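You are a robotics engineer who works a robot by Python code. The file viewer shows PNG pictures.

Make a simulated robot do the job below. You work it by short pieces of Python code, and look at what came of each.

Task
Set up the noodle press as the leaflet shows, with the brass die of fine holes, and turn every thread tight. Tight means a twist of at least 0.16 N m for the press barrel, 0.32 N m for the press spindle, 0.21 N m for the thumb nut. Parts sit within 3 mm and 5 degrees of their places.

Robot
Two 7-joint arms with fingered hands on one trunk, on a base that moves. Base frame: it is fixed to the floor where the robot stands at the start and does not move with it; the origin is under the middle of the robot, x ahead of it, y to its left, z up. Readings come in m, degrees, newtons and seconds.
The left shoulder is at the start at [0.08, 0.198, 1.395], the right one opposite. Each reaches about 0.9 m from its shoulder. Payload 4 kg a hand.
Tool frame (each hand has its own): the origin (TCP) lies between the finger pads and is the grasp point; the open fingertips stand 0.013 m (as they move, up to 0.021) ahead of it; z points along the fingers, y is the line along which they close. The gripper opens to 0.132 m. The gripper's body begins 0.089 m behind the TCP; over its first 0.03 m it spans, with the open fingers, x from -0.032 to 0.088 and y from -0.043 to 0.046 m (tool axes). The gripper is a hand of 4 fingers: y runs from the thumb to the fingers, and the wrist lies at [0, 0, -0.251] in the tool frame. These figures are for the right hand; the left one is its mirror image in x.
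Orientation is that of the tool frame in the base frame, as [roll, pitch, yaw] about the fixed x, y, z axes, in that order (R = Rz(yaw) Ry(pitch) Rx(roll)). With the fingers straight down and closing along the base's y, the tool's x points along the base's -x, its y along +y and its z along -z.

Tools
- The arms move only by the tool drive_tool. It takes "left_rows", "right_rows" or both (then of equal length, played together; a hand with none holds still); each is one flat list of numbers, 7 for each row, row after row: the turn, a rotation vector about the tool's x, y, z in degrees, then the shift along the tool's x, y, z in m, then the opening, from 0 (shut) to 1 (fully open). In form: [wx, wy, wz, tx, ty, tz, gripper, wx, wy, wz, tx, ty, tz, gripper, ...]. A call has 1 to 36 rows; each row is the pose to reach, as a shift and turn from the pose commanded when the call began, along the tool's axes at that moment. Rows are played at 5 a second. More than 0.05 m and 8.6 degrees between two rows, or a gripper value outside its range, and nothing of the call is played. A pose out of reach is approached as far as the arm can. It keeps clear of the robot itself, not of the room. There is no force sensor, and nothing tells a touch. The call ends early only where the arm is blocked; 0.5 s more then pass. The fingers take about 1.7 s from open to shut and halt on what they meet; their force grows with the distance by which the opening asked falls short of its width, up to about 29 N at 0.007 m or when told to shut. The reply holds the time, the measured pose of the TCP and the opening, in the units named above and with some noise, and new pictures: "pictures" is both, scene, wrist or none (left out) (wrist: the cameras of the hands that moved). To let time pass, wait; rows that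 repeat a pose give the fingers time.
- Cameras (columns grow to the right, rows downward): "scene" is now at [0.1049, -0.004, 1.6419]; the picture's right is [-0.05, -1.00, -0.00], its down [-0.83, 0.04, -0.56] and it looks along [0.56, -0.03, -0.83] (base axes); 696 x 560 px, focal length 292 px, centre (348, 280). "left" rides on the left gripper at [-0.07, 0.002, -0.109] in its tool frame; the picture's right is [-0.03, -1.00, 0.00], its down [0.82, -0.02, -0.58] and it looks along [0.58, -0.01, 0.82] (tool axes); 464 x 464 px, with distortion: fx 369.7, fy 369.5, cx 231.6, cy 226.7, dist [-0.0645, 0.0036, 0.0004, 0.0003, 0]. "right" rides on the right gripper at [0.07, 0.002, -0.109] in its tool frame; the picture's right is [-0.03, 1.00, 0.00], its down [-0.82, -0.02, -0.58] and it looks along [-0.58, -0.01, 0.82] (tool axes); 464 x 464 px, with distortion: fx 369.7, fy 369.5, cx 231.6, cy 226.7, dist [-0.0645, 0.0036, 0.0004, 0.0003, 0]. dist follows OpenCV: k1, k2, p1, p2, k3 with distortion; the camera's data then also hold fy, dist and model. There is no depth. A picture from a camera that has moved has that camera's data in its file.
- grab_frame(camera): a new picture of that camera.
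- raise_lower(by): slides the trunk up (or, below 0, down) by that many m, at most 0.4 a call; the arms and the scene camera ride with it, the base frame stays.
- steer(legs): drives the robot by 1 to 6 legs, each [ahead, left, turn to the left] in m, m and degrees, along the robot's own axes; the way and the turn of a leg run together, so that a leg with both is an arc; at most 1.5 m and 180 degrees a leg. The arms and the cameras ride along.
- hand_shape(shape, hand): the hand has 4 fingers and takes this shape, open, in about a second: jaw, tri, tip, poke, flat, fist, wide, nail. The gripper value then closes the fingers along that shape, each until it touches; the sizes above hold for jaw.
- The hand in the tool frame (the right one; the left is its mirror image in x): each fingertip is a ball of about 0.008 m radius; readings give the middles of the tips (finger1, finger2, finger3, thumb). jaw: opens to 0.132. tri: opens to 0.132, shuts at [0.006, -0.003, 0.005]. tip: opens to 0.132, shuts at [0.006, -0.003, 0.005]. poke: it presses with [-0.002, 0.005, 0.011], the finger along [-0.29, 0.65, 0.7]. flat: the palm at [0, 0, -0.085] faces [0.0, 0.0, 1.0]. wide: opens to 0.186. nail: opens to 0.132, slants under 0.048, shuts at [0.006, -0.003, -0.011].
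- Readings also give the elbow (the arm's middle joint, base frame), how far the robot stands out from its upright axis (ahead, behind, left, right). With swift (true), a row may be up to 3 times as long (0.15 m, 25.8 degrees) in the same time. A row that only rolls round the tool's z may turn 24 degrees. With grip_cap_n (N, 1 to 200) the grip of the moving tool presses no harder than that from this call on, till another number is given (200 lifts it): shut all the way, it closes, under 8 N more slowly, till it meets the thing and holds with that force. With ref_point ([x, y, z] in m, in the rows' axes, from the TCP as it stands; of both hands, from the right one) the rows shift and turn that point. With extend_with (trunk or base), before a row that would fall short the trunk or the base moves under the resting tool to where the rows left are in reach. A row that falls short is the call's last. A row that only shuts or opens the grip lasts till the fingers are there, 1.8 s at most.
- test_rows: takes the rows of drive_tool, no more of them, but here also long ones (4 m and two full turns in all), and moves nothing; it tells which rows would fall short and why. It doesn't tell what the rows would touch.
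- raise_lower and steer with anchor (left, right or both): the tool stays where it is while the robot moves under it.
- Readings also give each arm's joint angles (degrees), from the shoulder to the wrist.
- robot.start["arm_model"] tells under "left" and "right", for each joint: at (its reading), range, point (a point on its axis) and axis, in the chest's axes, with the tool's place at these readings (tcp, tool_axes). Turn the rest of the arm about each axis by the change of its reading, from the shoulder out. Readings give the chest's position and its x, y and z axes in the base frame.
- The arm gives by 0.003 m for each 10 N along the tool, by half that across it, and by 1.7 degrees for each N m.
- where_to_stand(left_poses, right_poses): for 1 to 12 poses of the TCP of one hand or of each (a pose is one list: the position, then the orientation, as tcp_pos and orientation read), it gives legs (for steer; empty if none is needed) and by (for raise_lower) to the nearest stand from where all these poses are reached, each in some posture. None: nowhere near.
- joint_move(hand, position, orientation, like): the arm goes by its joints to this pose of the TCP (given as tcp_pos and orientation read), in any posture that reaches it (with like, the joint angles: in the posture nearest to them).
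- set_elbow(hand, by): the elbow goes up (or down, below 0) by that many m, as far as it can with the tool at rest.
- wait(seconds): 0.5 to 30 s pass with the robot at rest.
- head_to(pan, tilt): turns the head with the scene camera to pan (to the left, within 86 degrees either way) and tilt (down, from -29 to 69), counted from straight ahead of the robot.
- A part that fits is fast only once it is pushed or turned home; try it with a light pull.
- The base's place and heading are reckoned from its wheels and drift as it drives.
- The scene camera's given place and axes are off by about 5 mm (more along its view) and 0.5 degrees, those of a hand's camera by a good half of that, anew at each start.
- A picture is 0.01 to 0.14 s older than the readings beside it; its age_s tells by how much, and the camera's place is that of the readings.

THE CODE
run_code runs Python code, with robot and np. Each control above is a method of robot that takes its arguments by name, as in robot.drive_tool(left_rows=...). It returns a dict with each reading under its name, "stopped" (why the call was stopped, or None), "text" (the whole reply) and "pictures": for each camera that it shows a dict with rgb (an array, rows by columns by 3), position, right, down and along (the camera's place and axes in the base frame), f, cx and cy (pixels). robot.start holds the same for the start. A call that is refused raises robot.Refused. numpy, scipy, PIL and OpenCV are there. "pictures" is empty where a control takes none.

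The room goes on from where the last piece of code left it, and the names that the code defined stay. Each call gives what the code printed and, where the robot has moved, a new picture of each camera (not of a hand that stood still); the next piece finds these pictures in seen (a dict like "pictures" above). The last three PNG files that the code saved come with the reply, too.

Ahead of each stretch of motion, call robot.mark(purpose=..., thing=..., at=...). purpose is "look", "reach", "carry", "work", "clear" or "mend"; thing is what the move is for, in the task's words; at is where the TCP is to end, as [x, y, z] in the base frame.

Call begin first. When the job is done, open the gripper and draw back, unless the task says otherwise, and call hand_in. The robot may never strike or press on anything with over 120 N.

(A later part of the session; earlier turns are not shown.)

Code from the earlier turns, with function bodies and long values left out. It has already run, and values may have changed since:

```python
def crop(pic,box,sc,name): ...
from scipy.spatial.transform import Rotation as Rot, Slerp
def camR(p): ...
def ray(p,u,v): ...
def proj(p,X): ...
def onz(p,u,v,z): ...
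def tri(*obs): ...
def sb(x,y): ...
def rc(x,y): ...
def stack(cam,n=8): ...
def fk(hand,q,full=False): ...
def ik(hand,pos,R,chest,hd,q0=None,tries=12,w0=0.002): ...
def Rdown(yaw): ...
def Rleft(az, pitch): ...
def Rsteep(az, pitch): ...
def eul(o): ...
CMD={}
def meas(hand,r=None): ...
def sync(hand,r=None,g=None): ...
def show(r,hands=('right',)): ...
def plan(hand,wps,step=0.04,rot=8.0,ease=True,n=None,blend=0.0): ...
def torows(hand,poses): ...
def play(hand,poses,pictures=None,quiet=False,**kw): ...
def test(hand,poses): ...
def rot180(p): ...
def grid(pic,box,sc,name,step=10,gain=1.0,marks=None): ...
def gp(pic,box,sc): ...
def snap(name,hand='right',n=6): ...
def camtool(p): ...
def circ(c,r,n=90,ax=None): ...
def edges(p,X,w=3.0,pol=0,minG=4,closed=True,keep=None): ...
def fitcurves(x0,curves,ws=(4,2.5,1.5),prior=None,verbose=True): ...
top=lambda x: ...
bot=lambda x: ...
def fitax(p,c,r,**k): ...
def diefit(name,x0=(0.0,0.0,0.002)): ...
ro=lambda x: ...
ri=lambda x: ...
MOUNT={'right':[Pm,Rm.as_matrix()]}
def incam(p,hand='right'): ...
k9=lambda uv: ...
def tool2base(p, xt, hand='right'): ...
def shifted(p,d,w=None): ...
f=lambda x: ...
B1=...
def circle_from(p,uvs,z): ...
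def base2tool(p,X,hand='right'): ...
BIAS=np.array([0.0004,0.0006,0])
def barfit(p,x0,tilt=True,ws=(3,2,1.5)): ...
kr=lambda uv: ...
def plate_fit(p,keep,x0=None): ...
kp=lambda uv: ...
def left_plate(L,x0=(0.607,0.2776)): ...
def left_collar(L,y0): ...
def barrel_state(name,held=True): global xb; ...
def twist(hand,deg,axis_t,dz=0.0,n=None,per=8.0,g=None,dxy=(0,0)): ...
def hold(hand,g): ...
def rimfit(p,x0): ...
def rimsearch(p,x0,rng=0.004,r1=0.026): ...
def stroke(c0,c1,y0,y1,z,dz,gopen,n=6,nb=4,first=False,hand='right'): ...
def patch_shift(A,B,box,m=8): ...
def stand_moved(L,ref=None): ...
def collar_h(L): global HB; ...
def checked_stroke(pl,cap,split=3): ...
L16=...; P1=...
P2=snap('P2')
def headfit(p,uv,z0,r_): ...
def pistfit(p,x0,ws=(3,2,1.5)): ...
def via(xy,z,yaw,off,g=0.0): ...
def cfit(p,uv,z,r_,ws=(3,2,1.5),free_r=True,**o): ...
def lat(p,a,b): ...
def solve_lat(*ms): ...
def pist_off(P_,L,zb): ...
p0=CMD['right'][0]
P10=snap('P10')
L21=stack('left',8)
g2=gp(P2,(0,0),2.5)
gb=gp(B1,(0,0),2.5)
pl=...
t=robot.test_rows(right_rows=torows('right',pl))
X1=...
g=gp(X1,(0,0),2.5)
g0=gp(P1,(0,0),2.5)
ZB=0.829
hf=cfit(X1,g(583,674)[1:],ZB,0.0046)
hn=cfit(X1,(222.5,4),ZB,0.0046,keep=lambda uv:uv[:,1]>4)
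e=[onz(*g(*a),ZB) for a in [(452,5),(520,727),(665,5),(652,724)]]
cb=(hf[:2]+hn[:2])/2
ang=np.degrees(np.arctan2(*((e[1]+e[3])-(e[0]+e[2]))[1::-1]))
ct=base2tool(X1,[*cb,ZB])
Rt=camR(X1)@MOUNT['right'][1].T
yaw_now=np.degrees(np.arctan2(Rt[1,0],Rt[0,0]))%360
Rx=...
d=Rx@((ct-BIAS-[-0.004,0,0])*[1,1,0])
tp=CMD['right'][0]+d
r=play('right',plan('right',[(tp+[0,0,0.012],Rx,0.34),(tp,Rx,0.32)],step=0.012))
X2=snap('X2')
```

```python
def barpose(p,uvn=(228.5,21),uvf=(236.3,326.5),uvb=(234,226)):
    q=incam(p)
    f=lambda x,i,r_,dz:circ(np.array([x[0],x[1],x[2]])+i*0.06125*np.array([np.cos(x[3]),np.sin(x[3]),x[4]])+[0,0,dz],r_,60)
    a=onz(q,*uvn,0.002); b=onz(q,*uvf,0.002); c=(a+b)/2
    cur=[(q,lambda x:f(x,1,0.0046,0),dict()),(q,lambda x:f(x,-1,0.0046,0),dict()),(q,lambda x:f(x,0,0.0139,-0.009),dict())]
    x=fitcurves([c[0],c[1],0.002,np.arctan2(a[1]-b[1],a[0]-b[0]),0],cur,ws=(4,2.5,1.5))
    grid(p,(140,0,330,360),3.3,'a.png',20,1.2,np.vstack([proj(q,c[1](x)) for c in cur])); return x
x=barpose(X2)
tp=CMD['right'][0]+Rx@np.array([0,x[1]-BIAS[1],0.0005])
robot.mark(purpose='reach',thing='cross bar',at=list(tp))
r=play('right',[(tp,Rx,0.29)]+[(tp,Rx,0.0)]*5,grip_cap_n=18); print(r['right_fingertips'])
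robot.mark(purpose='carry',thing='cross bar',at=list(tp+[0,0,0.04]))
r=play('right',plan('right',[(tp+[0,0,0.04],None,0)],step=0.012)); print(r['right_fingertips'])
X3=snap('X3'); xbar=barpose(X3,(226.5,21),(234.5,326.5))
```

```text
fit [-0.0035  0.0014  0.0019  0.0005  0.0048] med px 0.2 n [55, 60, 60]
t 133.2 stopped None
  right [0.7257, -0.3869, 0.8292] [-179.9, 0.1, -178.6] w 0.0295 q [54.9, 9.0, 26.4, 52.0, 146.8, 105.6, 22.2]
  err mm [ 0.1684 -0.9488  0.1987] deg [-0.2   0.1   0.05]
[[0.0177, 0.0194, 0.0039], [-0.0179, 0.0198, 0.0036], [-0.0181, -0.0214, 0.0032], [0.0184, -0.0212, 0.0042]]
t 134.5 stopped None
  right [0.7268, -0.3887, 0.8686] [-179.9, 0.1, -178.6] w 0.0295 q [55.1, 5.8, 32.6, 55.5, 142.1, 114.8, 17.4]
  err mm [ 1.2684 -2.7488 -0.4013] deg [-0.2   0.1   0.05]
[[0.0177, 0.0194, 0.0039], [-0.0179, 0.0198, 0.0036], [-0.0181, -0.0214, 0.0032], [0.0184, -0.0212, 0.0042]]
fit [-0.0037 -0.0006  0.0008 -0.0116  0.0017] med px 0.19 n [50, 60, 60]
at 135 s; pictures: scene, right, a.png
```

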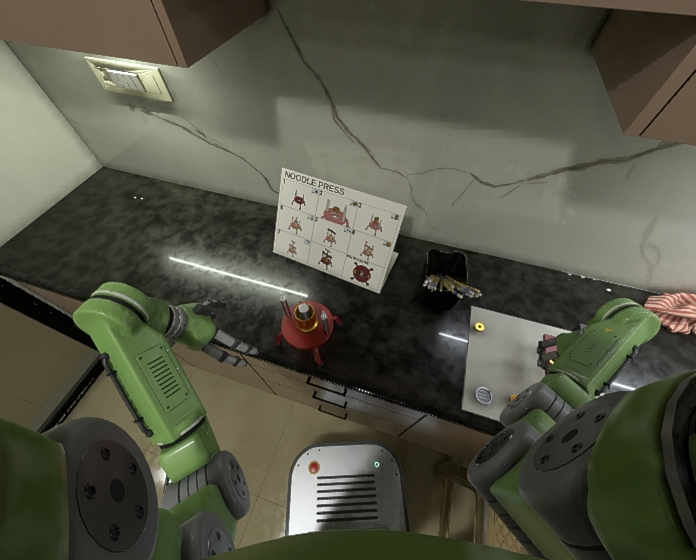

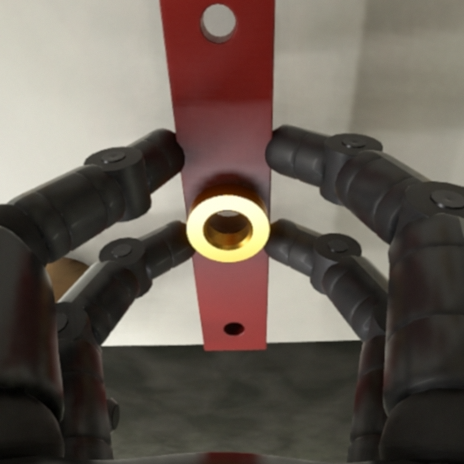

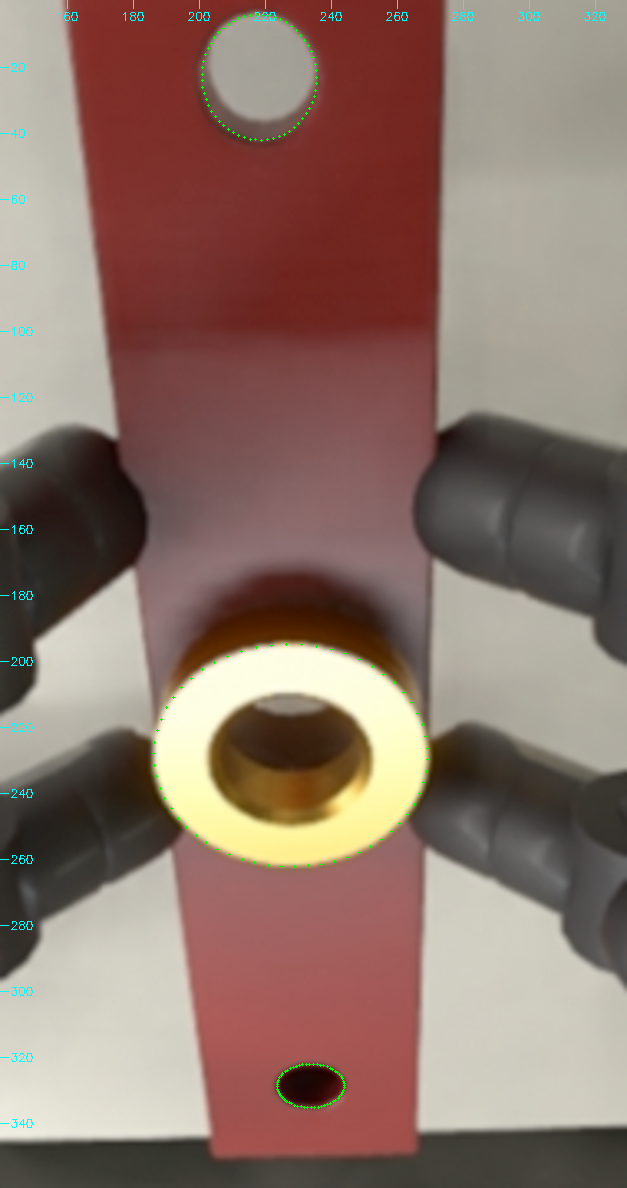

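```python
rim=cfit(P10,(231,86),0.9556,0.0262,ws=(2,1.5)); shL=cfit(P10,(231.5,218.7),0.982,0.0072,keep=lambda uv:uv[:,1]<226,pol=-1,ws=(2,1.5)); tipL=onz(P10,231,248,1.007)
print(rim,shL,tipL); az=np.degrees(np.arctan2(*(shL[:2]-rim[:2])[::-1])); print(az,np.linalg.norm(shL[:2]-rim[:2]))
# tool y points left-handed seen from above, so a bar turned by a in the tool lies at yaw - a
YB=az+180+np.degrees(xbar[3]); print(YB)
off=xbar[:2]
pl=plan('right',[via((0.685,-0.29),0.92,192,off),via((0.645,-0.07),1.0,220,off),via((0.615,0.13),1.045,250,off),via((0.606,0.25),1.045,YB-1,off),via(rim[:2]+[0.0005,0.0015],1.030,YB,off)],step=0.035)
t=robot.test_rows(right_rows=torows('right',pl)); print(len(pl),t['text'])
if 'every row is in reach' in t['text']:
    robot.mark(purpose='carry',thing='cross bar',at=list(pl[-1][0]))
    r=play('right',pl)
    X4=snap('X4'); L22=stack('left',8)
    xbar=barpose(X4,(218.5,22.5),(234,328.5))
    grid(X4,(150,0,310,130),7,'c.png',10,1.5)
    grid(L22,(90,240,310,380),5.5,'b.png',10,1.4)
```

```text
fit [0.6041 0.2797 0.0258] med px 0.36 n [69]
fit [0.6102 0.3428 0.008 ] med px 0.1 n [83]
[0.6041 0.2797 0.9556 0.0258] [0.6102 0.3428 0.982  0.008 ] [0.6104 0.3429 1.007 ]
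84.45968071290864 0.06330537252109741
263.7951903012694
22 every row is in reach
right fingertips at the last pose, as now bent (base frame): [[0.583, 0.261, 1.025], [0.587, 0.296, 1.025], [0.626, 0.292, 1.025], [0.623, 0.256, 1.025]]
t 139.5 stopped None
  right [0.6033, 0.2788, 1.0287] [-179.9, -0.4, -96.1] w 0.0295 q [-36.1, 9.8, 52.5, 49.0, 121.8, 145.2, 6.2]
  err mm [-0.2652  1.1296 -1.3   ] deg [-0.41 -0.06  0.11]
fit [-0.004  -0.0007  0.0012 -0.0144 -0.0042] med px 0.3 n [58, 60, 60]
at 140 s; pictures: scene, right, a.png, c.png, b.png
```

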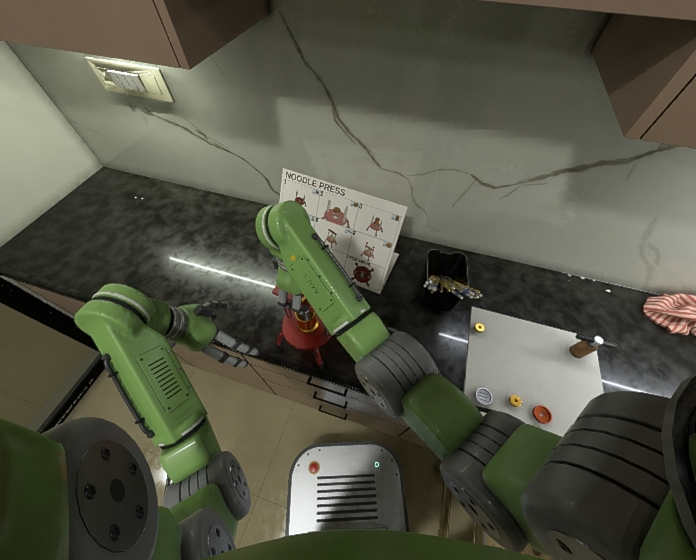

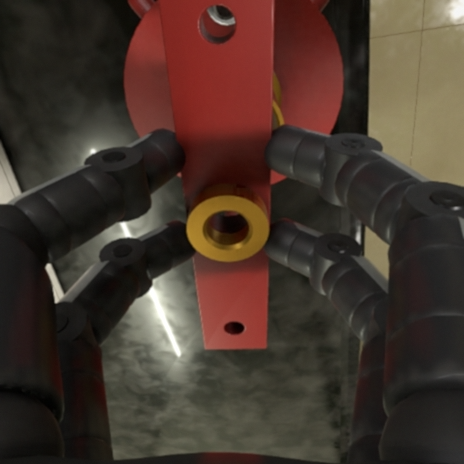

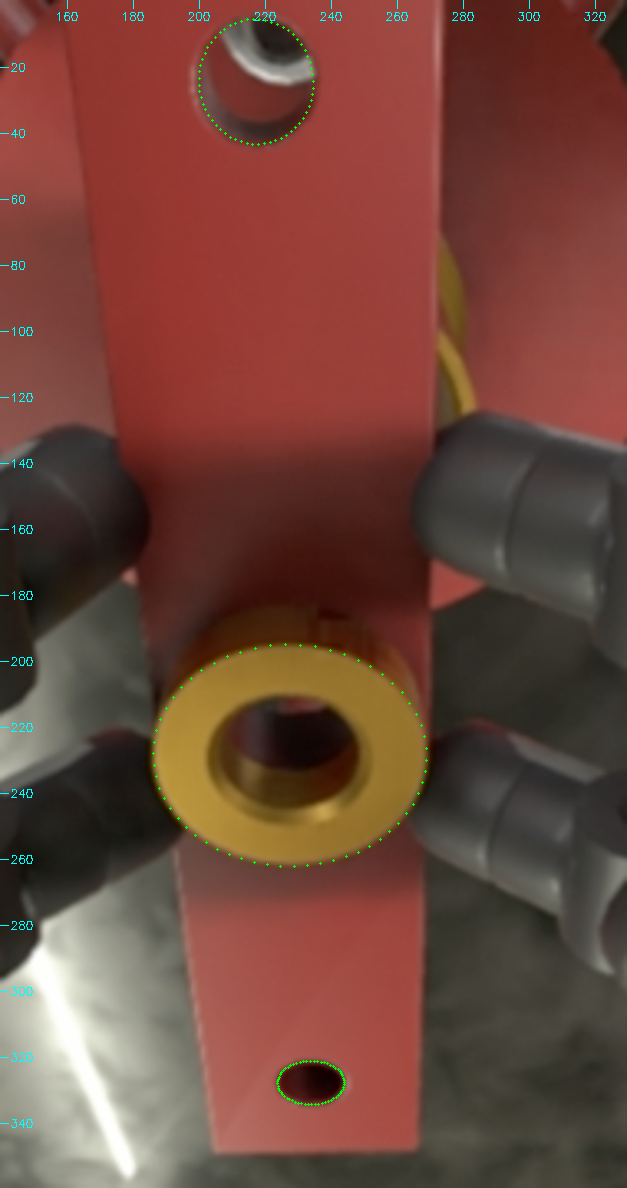

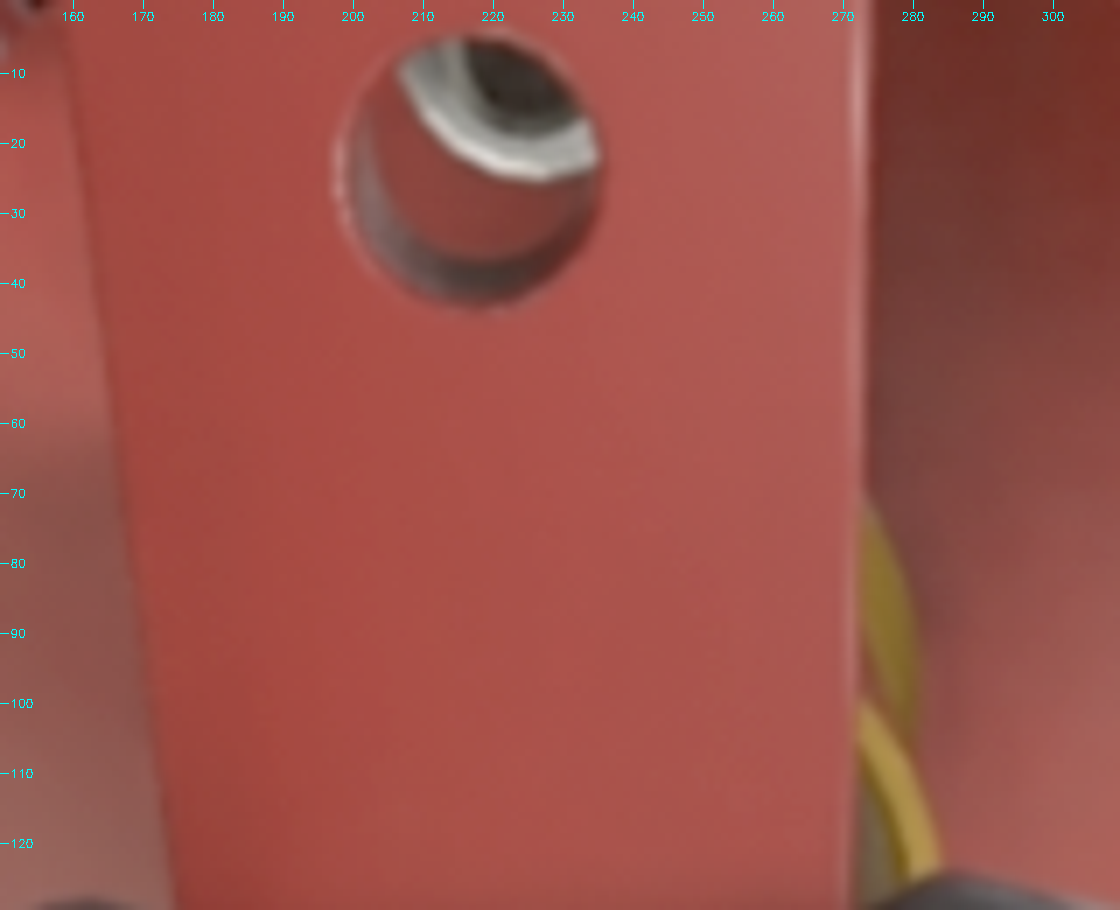

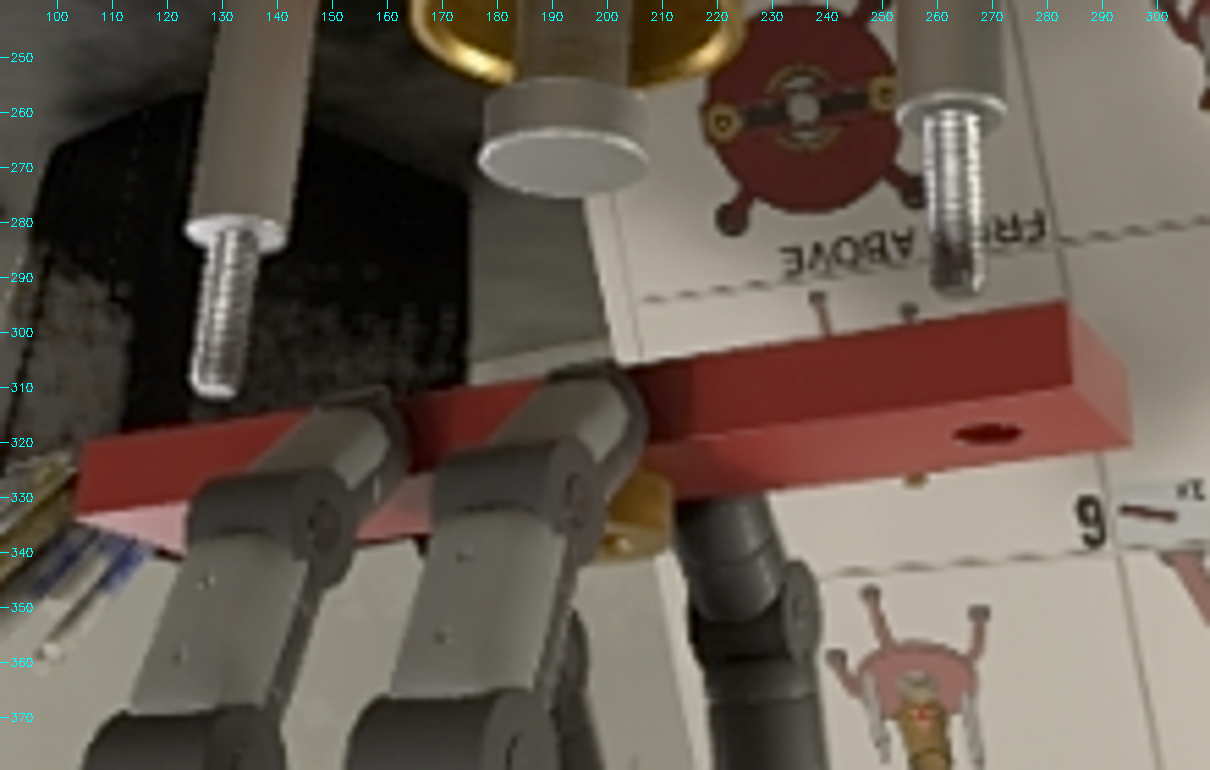

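```python
def holes(p,x):
    return [tool2base(p,np.array(x[:3])+i*0.06125*np.array([np.cos(x[3]),np.sin(x[3]),x[4]])) for i in (1,-1)]
hR,hL=holes(X4,xbar); print(hR,hL)
kp=lambda uv:((uv[:,0]<160)&(uv[:,1]>25)&(uv[:,1]<140))|((uv[:,0]>300)&(uv[:,1]>25)&(uv[:,1]<128))
c,cur=plate_fit(X4,kp,[0.604,0.28,0.8898])
sR=circle_from(X4,[(206.5,9),(212,18.5),(219,24),(227,25.7),(235,23)],0.982); print('shoulder',sR)
sRf=fitcurves(sR[:2],[(X4,lambda y:circ([y[0],y[1],0.982],0.0079),dict(pol=-1,keep=lambda uv:(uv[:,1]>9)&(uv[:,0]<233)))],ws=(3,1.5))
print('tip',onz(X4,225,8.5,1.007))
sL=2*c[:2]-sRf; print('spacing',np.linalg.norm(sL-sRf))
print('near',(sRf-hR[:2])*1000,'far',(sL-hL[:2])*1000)
studL=cfit(L22,(263,259.5),0.982,0.0079,free_r=False,keep=lambda uv:abs(uv[:,0]-263)>6.5,ws=(2,1.5))
holeL=onz(L22,269.2,318.3,hL[2]); print(lat(L22,studL,holeL))
grid(X4,(100,0,370,200),4,'a.png',20,1.2,np.r_[proj(X4,cur[0][1](c))[::2],proj(X4,circ([*sRf,0.982],0.0079))])
```

```text
[0.6002 0.222  1.0277] [0.6118 0.344  1.0263]
fit [0.6031 0.2802 0.8883] med px 0.1 n [115]
shoulder [0.598  0.2197 0.982  0.0074]
fit [0.5979 0.219 ] med px 0.07 n [23]
tip [0.598  0.2198 1.007 ]
spacing 0.12276283003609308
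near [-2.3265 -2.9962] far [-3.4088 -2.629 ]
fit [0.6062 0.3424] med px 0.13 n [54]
(array([0.4012, 0.916 ]), np.float64(-0.003281141524188167), np.float64(-0.0013616553569963039))
at 140 s; pictures: a.png
```

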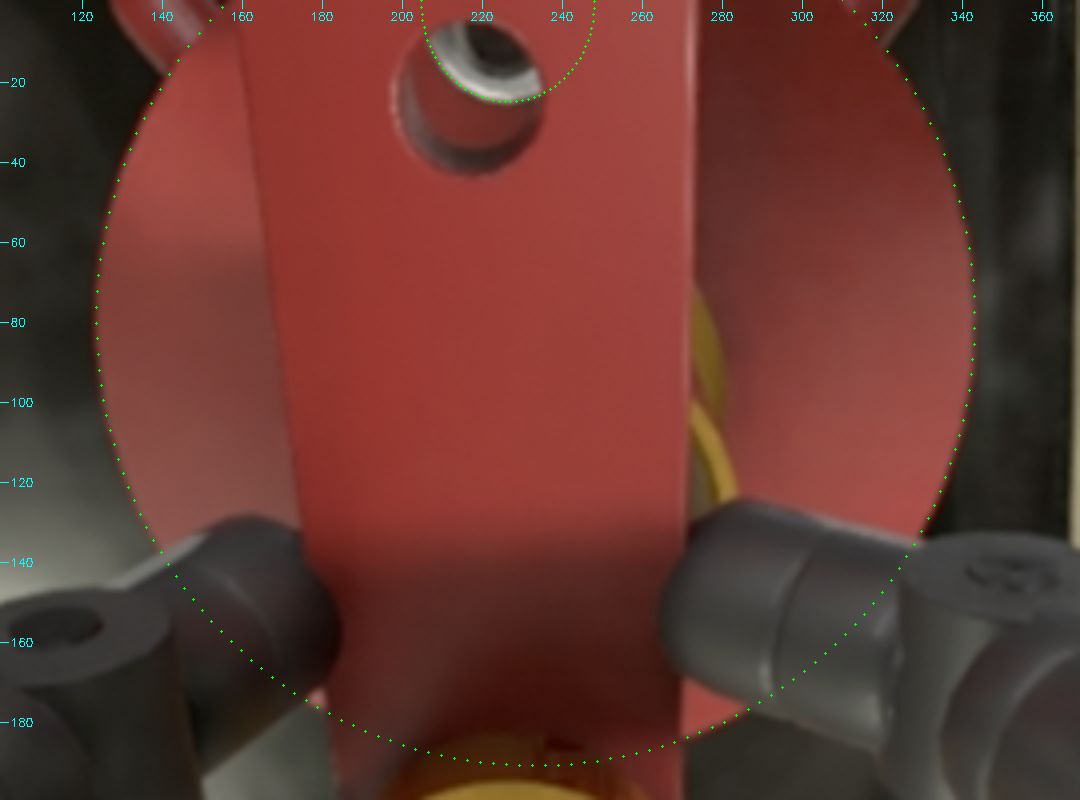

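```python
Rx=Rot.from_rotvec([0.45,0,0.3],degrees=True).as_matrix()@CMD['right'][1]
p0=CMD['right'][0]+np.array([-0.0027,-0.0024,-0.007])
robot.mark(purpose='carry',thing='cross bar',at=list(p0))
r=play('right',plan('right',[(p0,Rx,0)],n=3))
def bar_off(name):
    global xbar
    X=snap(name); L=stack('left',8)
    xbar=barpose(X,(217.5,23),(234,328)); hR,hL=holes(X,xbar)
    c,cur=plate_fit(X,kp,[0.6035,0.28,0.8888]); print('holes',hR,hL,'centre off',(c[:2]-(hR+hL)[:2]/2)*1000)
    grid(X,(185,0,255,60),14,'c.png',10,1.5,proj(X,circ([hR[0],hR[1],1.007],0.003,24)))
    grid(L,(235,245,305,335),11,'b.png',10,1.4); return X,L,hR,hL
X5,L23,hR,hL=bar_off('X5')
```

```text
t 141.0 stopped None
  right [0.6006, 0.2741, 1.0213] [-179.9, 0.4, -95.8] w 0.0295 q [-35.9, 7.9, 52.1, 51.3, 123.2, 144.0, 6.6]
  err mm [-0.2652 -1.1704 -1.7   ] deg [-0.06 -0.14  0.1 ]
fit [-0.0042 -0.0008  0.0016 -0.0172  0.0001] med px 0.21 n [50, 60, 60]
fit [0.6037 0.2794 0.8895] med px 0.1 n [114]
holes [0.599  0.2182 1.021 ] [0.6092 0.3403 1.0218] centre off [-0.3912  0.1913]
at 141 s; pictures: scene, right, a.png, c.png, b.png
```

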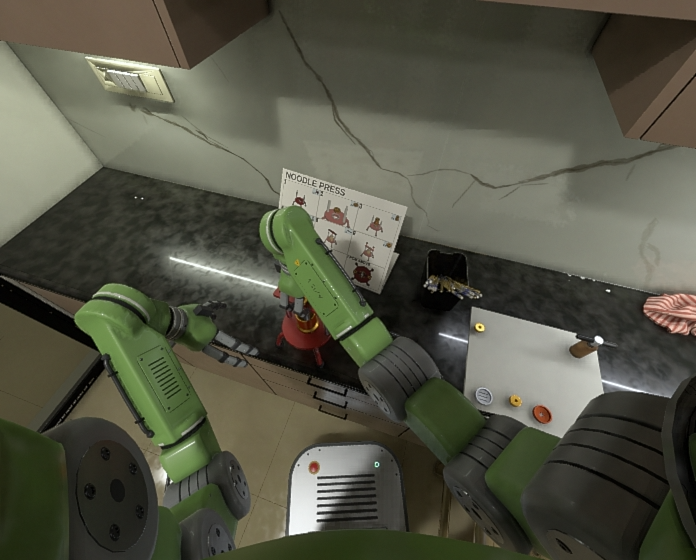

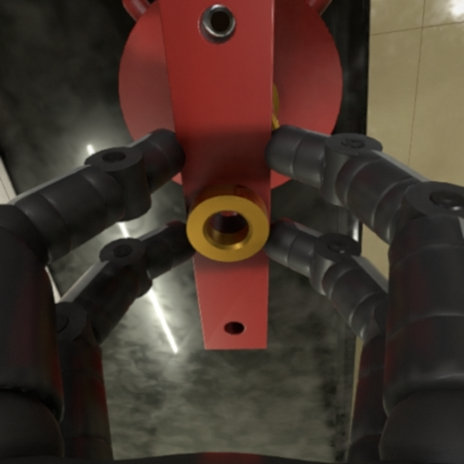

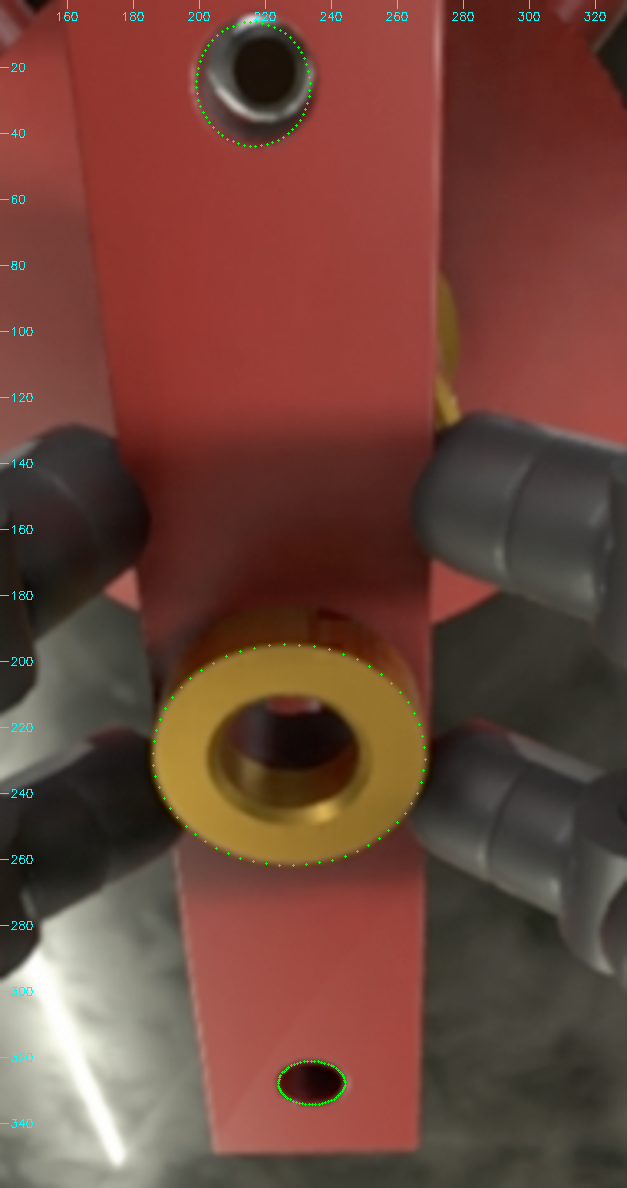

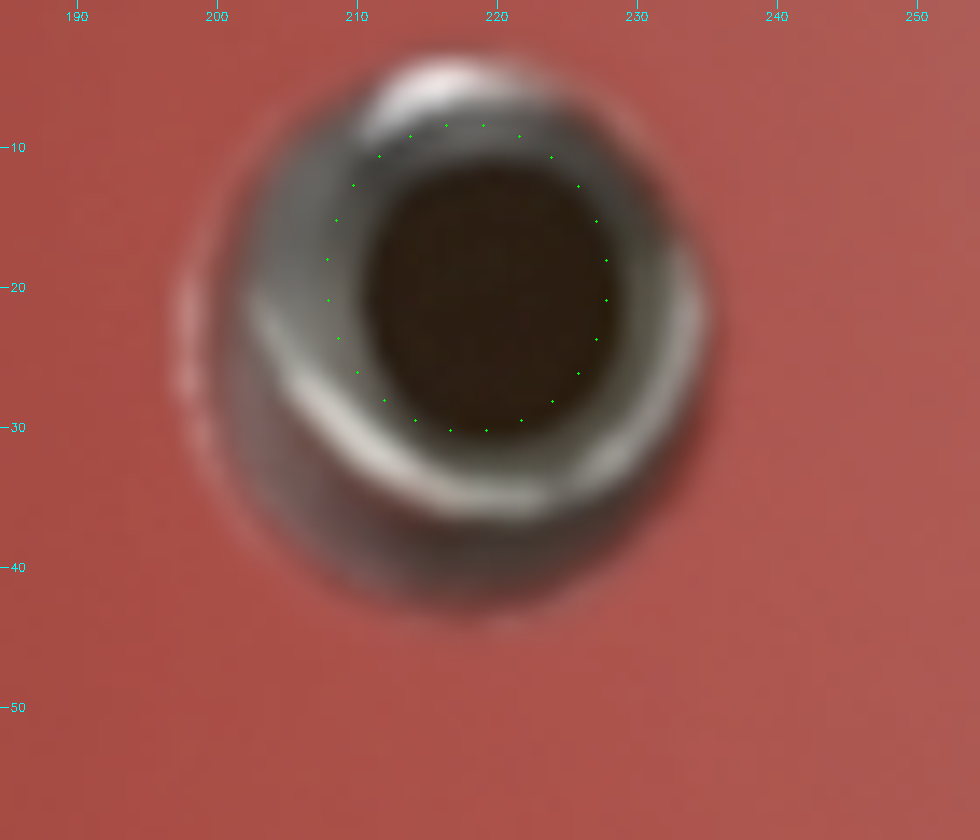

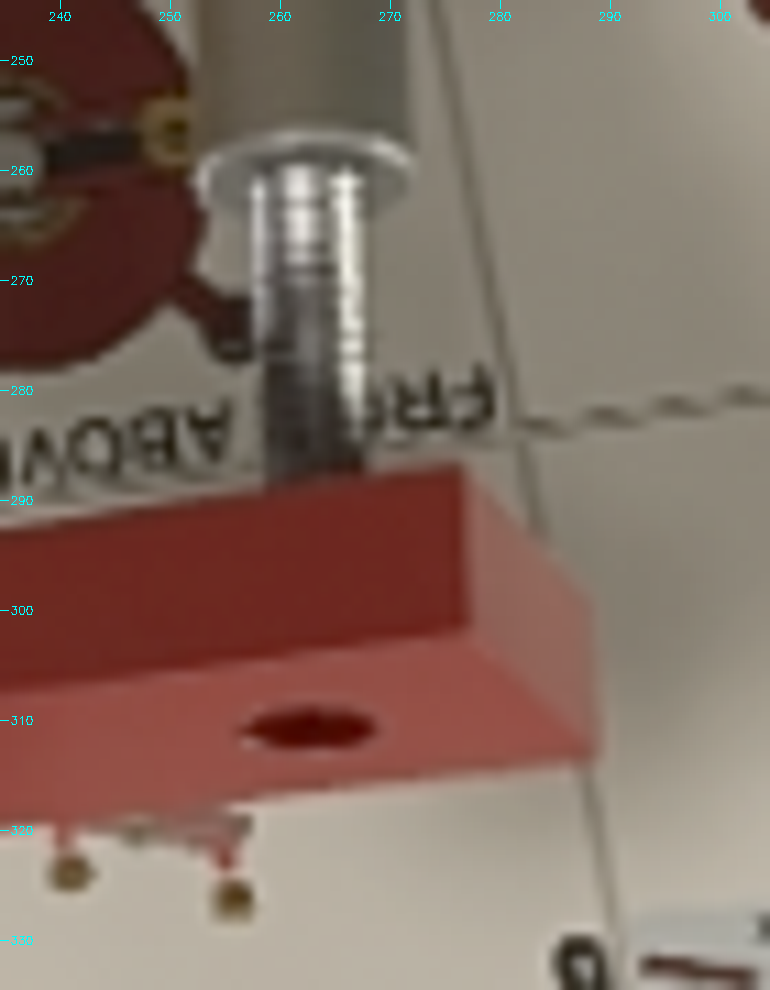

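```python
p0=CMD['right'][0]+np.array([-0.0004,0.0006,-0.002]); p1=p0-[0,0,0.009]
robot.mark(purpose='carry',thing='cross bar',at=list(p1))
r=play('right',[(p0,Rx,0),(p0-[0,0,0.003],Rx,0),(p0-[0,0,0.006],Rx,0),(p1,Rx,0)]); print(r['right_fingertips'])
X6,L24,hR,hL=bar_off('X6')
```

```text
t 142.2 stopped None
  right [0.6012, 0.2751, 1.0118] [-179.9, 0.4, -95.8] w 0.0296 q [-35.8, 8.0, 50.0, 52.4, 124.8, 141.9, 8.2]
  err mm [ 0.7348 -0.7704 -0.2   ] deg [-0.06 -0.14  0.1 ]
[[0.0177, 0.0194, 0.0039], [-0.0179, 0.0198, 0.0036], [-0.0181, -0.0214, 0.0032], [0.0184, -0.0212, 0.0042]]
fit [-0.0044 -0.0008  0.0015 -0.015  -0.0046] med px 0.2 n [51, 60, 60]
fit [0.6037 0.28   0.8885] med px 0.1 n [109]
holes [0.5991 0.2186 1.0098] [0.6097 0.3406 1.0103] centre off [-0.7485  0.4157]
at 142 s; pictures: scene, right, a.png, c.png, b.png
```

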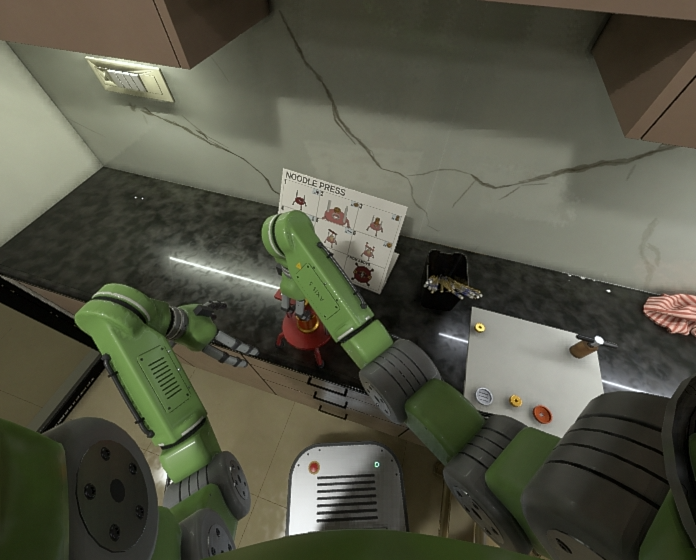

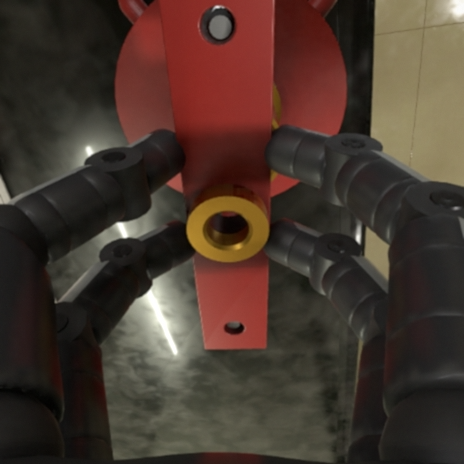

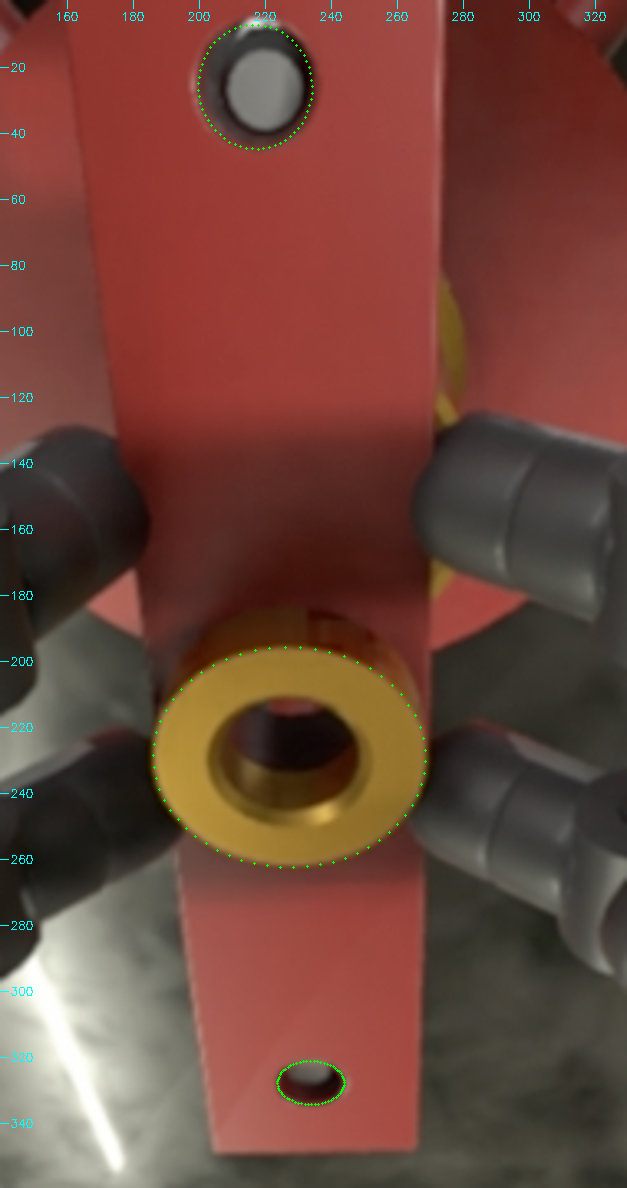

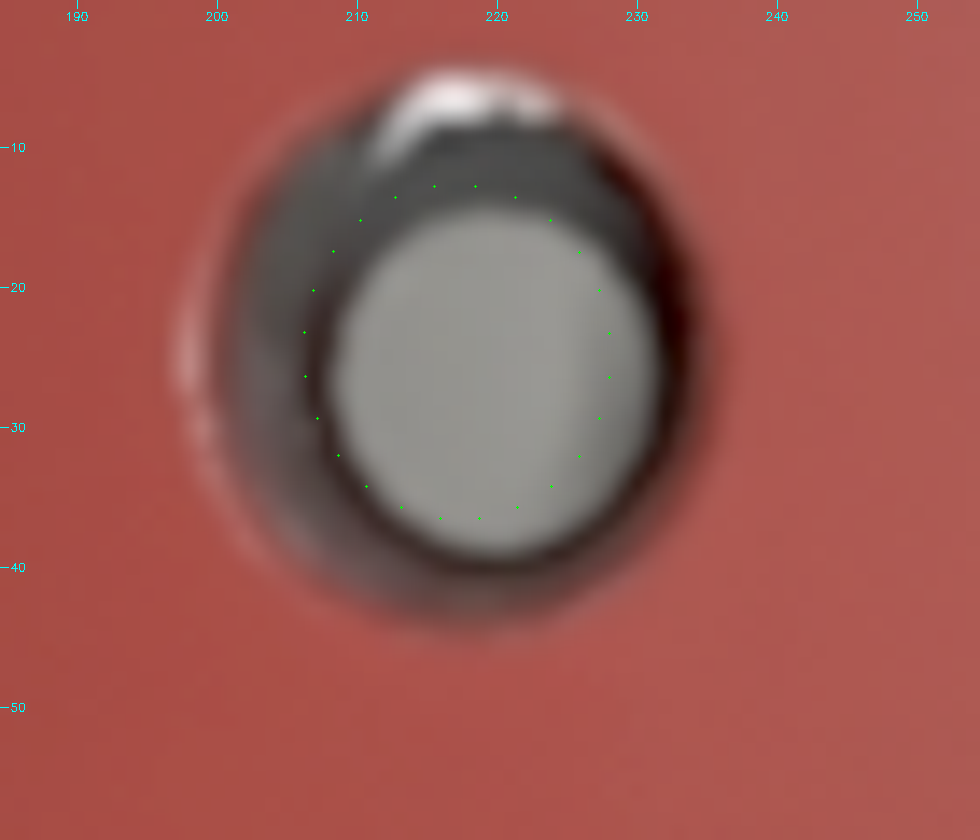

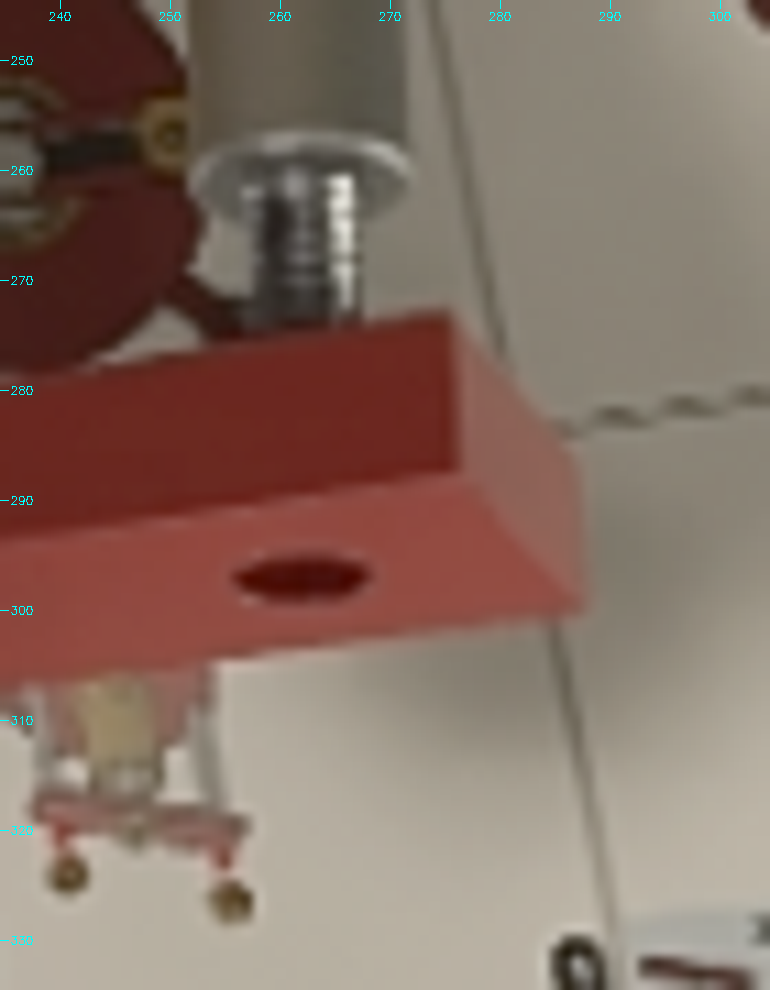

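```python
p1=CMD['right'][0]+np.array([-0.0006,0.0004,-0.0195])
robot.mark(purpose='carry',thing='cross bar',at=list(p1))
r=play('right',plan('right',[(p1,None,0)],step=0.005)); print(r['right_fingertips'])
X7=snap('X7'); L25=stack('left',8); stand_moved(L25,L16)
grid(L25,(90,220,310,340),5.5,'b.png',10,1.4)
```

```text
t 143.5 stopped None
  right [0.5997, 0.2755, 0.9934] [-179.8, 0.5, -95.9] w 0.0296 q [-36.1, 8.5, 46.3, 53.7, 127.5, 138.1, 11.2]
  err mm [-0.1652 -0.7704  0.9   ] deg [ 0.03 -0.25  0.  ]
[[0.0177, 0.0194, 0.0039], [-0.0179, 0.0198, 0.0036], [-0.0181, -0.0214, 0.0032], [0.0184, -0.0212, 0.0042]]
   feet shift px [-0.4  -0.16] [-0.07 -0.  ] match 0.98
at 144 s; pictures: scene, right, b.png
```

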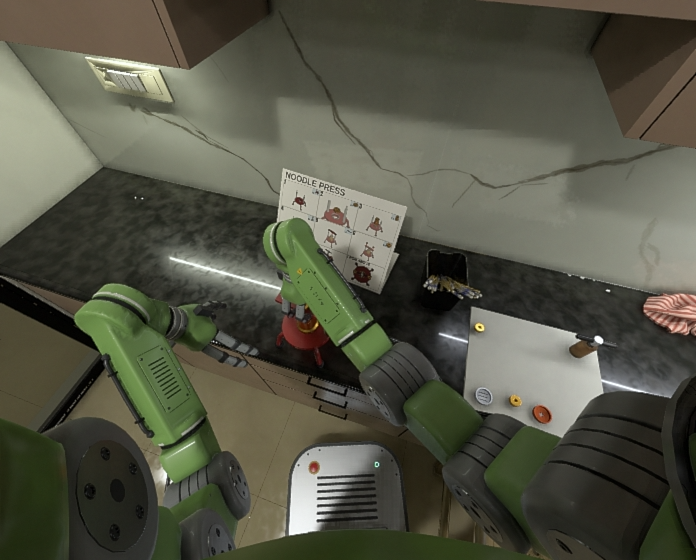

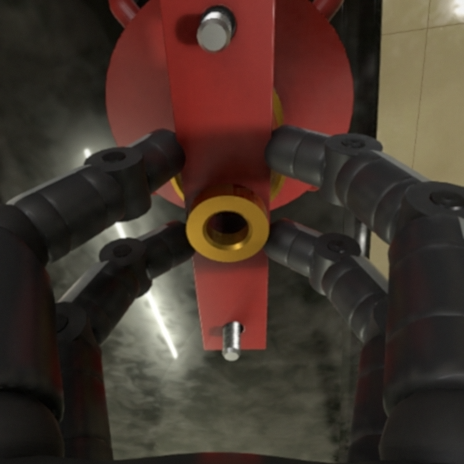

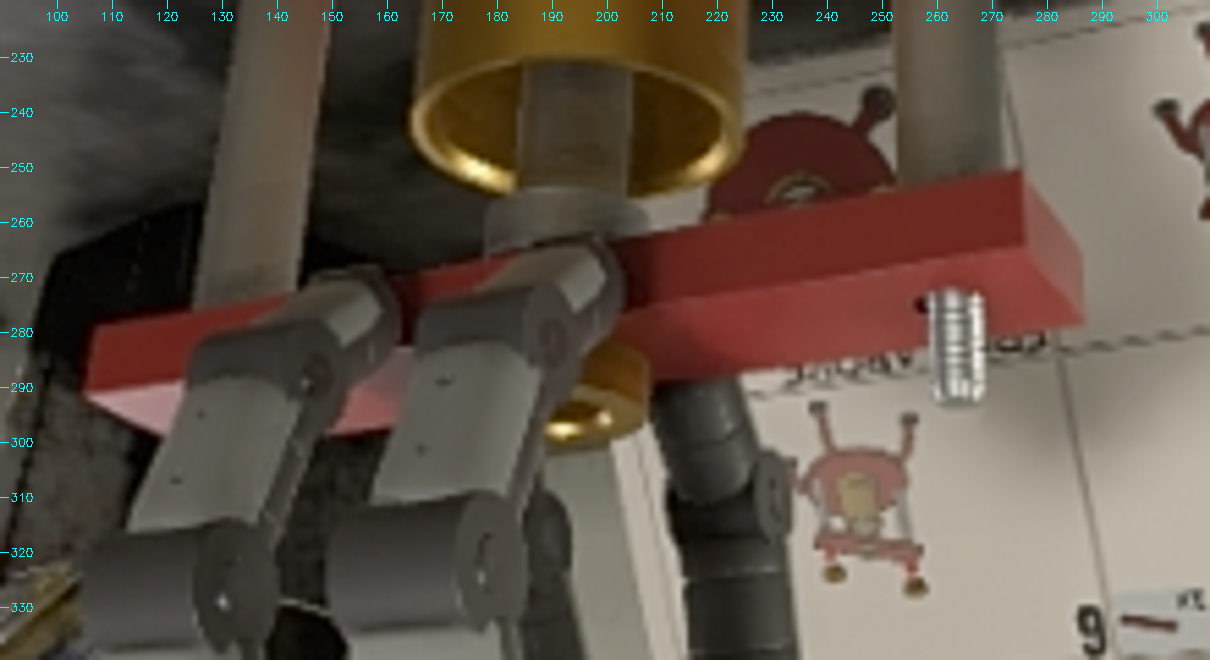

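```python
p0=CMD['right'][0]
robot.mark(purpose='clear',thing='cross bar',at=[p0[0],p0[1],1.035])
r=play('right',hold('right',0.32)+plan('right',[([p0[0],p0[1],1.035],None,0.32)],step=0.02))
X8=snap('X8'); L26=stack('left',10); grid(L26,(90,220,310,340),5.5,'b.png',10,1.4)
pl=plan('right',[((0.625,0.13,1.045),Rdown(272),0.32),((0.645,-0.07,1.0),Rdown(285),0.32),((0.625,-0.25,0.93),Rdown(296),0.32),((0.603,-0.314,0.868),Rdown(300),0.30)],step=0.04)
t=robot.test_rows(right_rows=torows('right',pl)); print(len(pl),t['text'])
if 'every row is in reach' in t['text']:
    robot.mark(purpose='reach',thing='thumb nut',at=[0.603,-0.314,0.868])
    r=play('right',pl); print(r['right_fingertips'])
    N1=snap('N1'); grid(N1,(0,0,464,464),2.5,'a.png',20,1.1)
```

```text
t 145.7 stopped None
  right [0.598, 0.2757, 1.0361] [-179.9, 0.3, -95.6] w 0.0426 q [-36.2, 7.8, 54.5, 50.3, 120.8, 147.0, 4.5]
  err mm [-1.8652 -0.5704  1.1   ] deg [-0.16 -0.13  0.3 ]
18 right hand would fall short: row 10 (row 10: the arm would meet the robot's body; short by 0.022 m and 1.0 degrees; another posture of the arm reaches the last pose; with extend_with the robot looks for a place from which the rows are in reach)
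right fingertips at the last pose, as now bent (base frame): [[0.588, -0.346, 0.863], [0.57, -0.314, 0.863], [0.62, -0.285, 0.863], [0.639, -0.317, 0.863]]
at 146 s; pictures: scene, right, b.png
```

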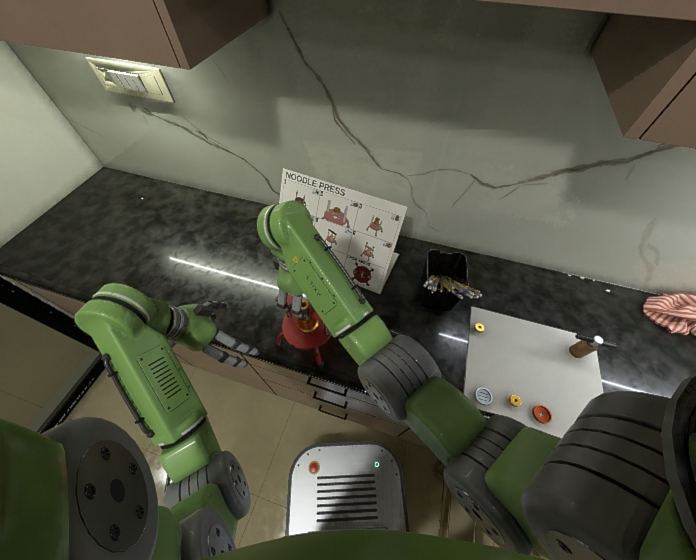

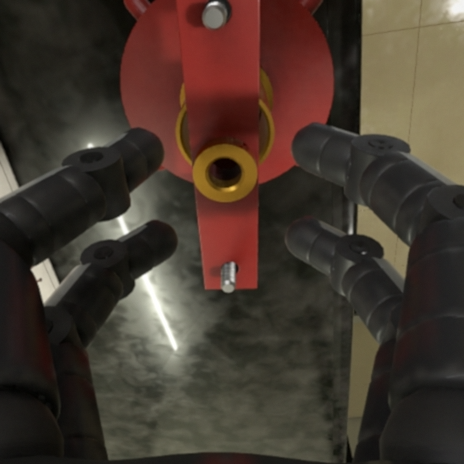

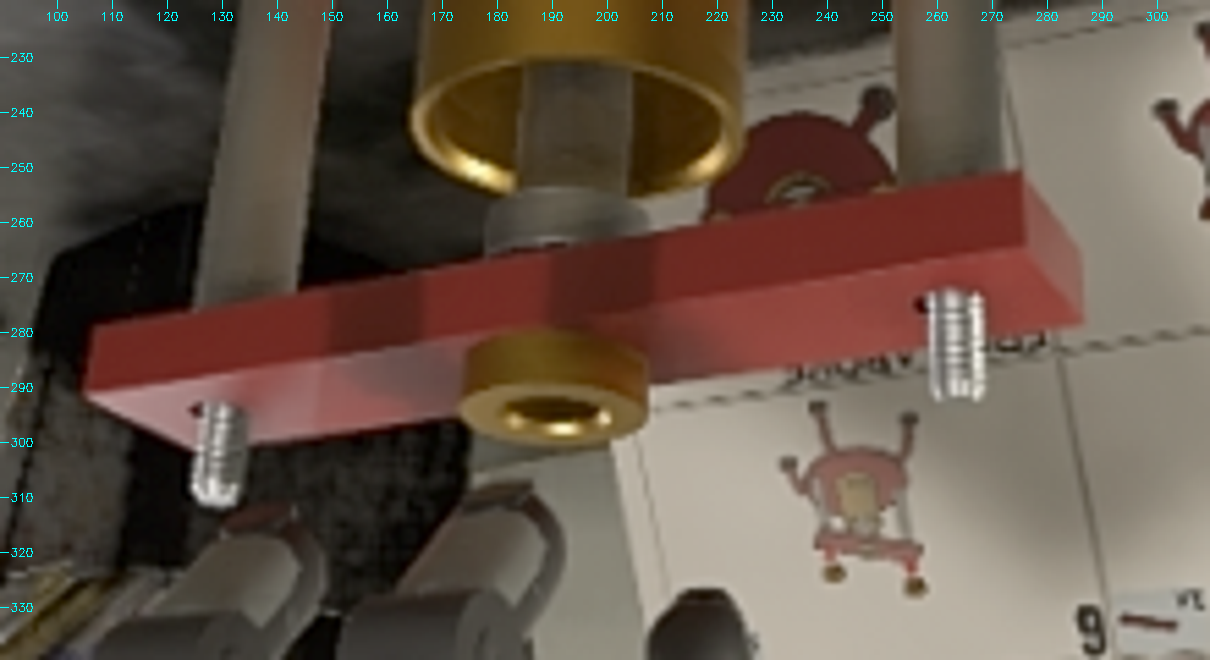

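```python
pl=plan('right',[((0.635,0.13,1.04),Rdown(272),0.32),((0.668,-0.06,0.99),Rdown(283),0.32),((0.655,-0.22,0.925),Rdown(294),0.32),((0.603,-0.314,0.868),Rdown(300),0.30)],step=0.04)
t=robot.test_rows(right_rows=torows('right',pl)); print(len(pl),t['text'])
print(min(np.linalg.norm((p+R@np.array([0.075,0,0]))[:2]-[0.767,-0.097]) for p,R,_ in pl))
if 'every row is in reach' in t['text']:
    robot.mark(purpose='reach',thing='thumb nut',at=[0.603,-0.314,0.868])
    r=play('right',pl); print(r['right_fingertips'])
    N1=snap('N1'); grid(N1,(0,0,464,464),2.5,'a.png',20,1.1)
```

```text
18 every row is in reach
right fingertips at the last pose, as now bent (base frame): [[0.588, -0.346, 0.863], [0.57, -0.314, 0.863], [0.62, -0.285, 0.863], [0.639, -0.317, 0.863]]
0.08580349592892281
t 150.6 stopped None
  right [0.6032, -0.317, 0.8653] [179.8, 0.0, -59.8] w 0.0407 q [56.1, -36.5, 64.7, 62.4, 144.1, 110.4, -100.1]
  err mm [ 0.2 -3.  -2.7] deg [-0.1   0.17  0.2 ]
[[0.0184, 0.0284, 0.0058], [-0.0176, 0.0279, 0.0049], [-0.0188, -0.0277, 0.0048], [0.0191, -0.0273, 0.0047]]
at 151 s; pictures: scene, right, a.png
```

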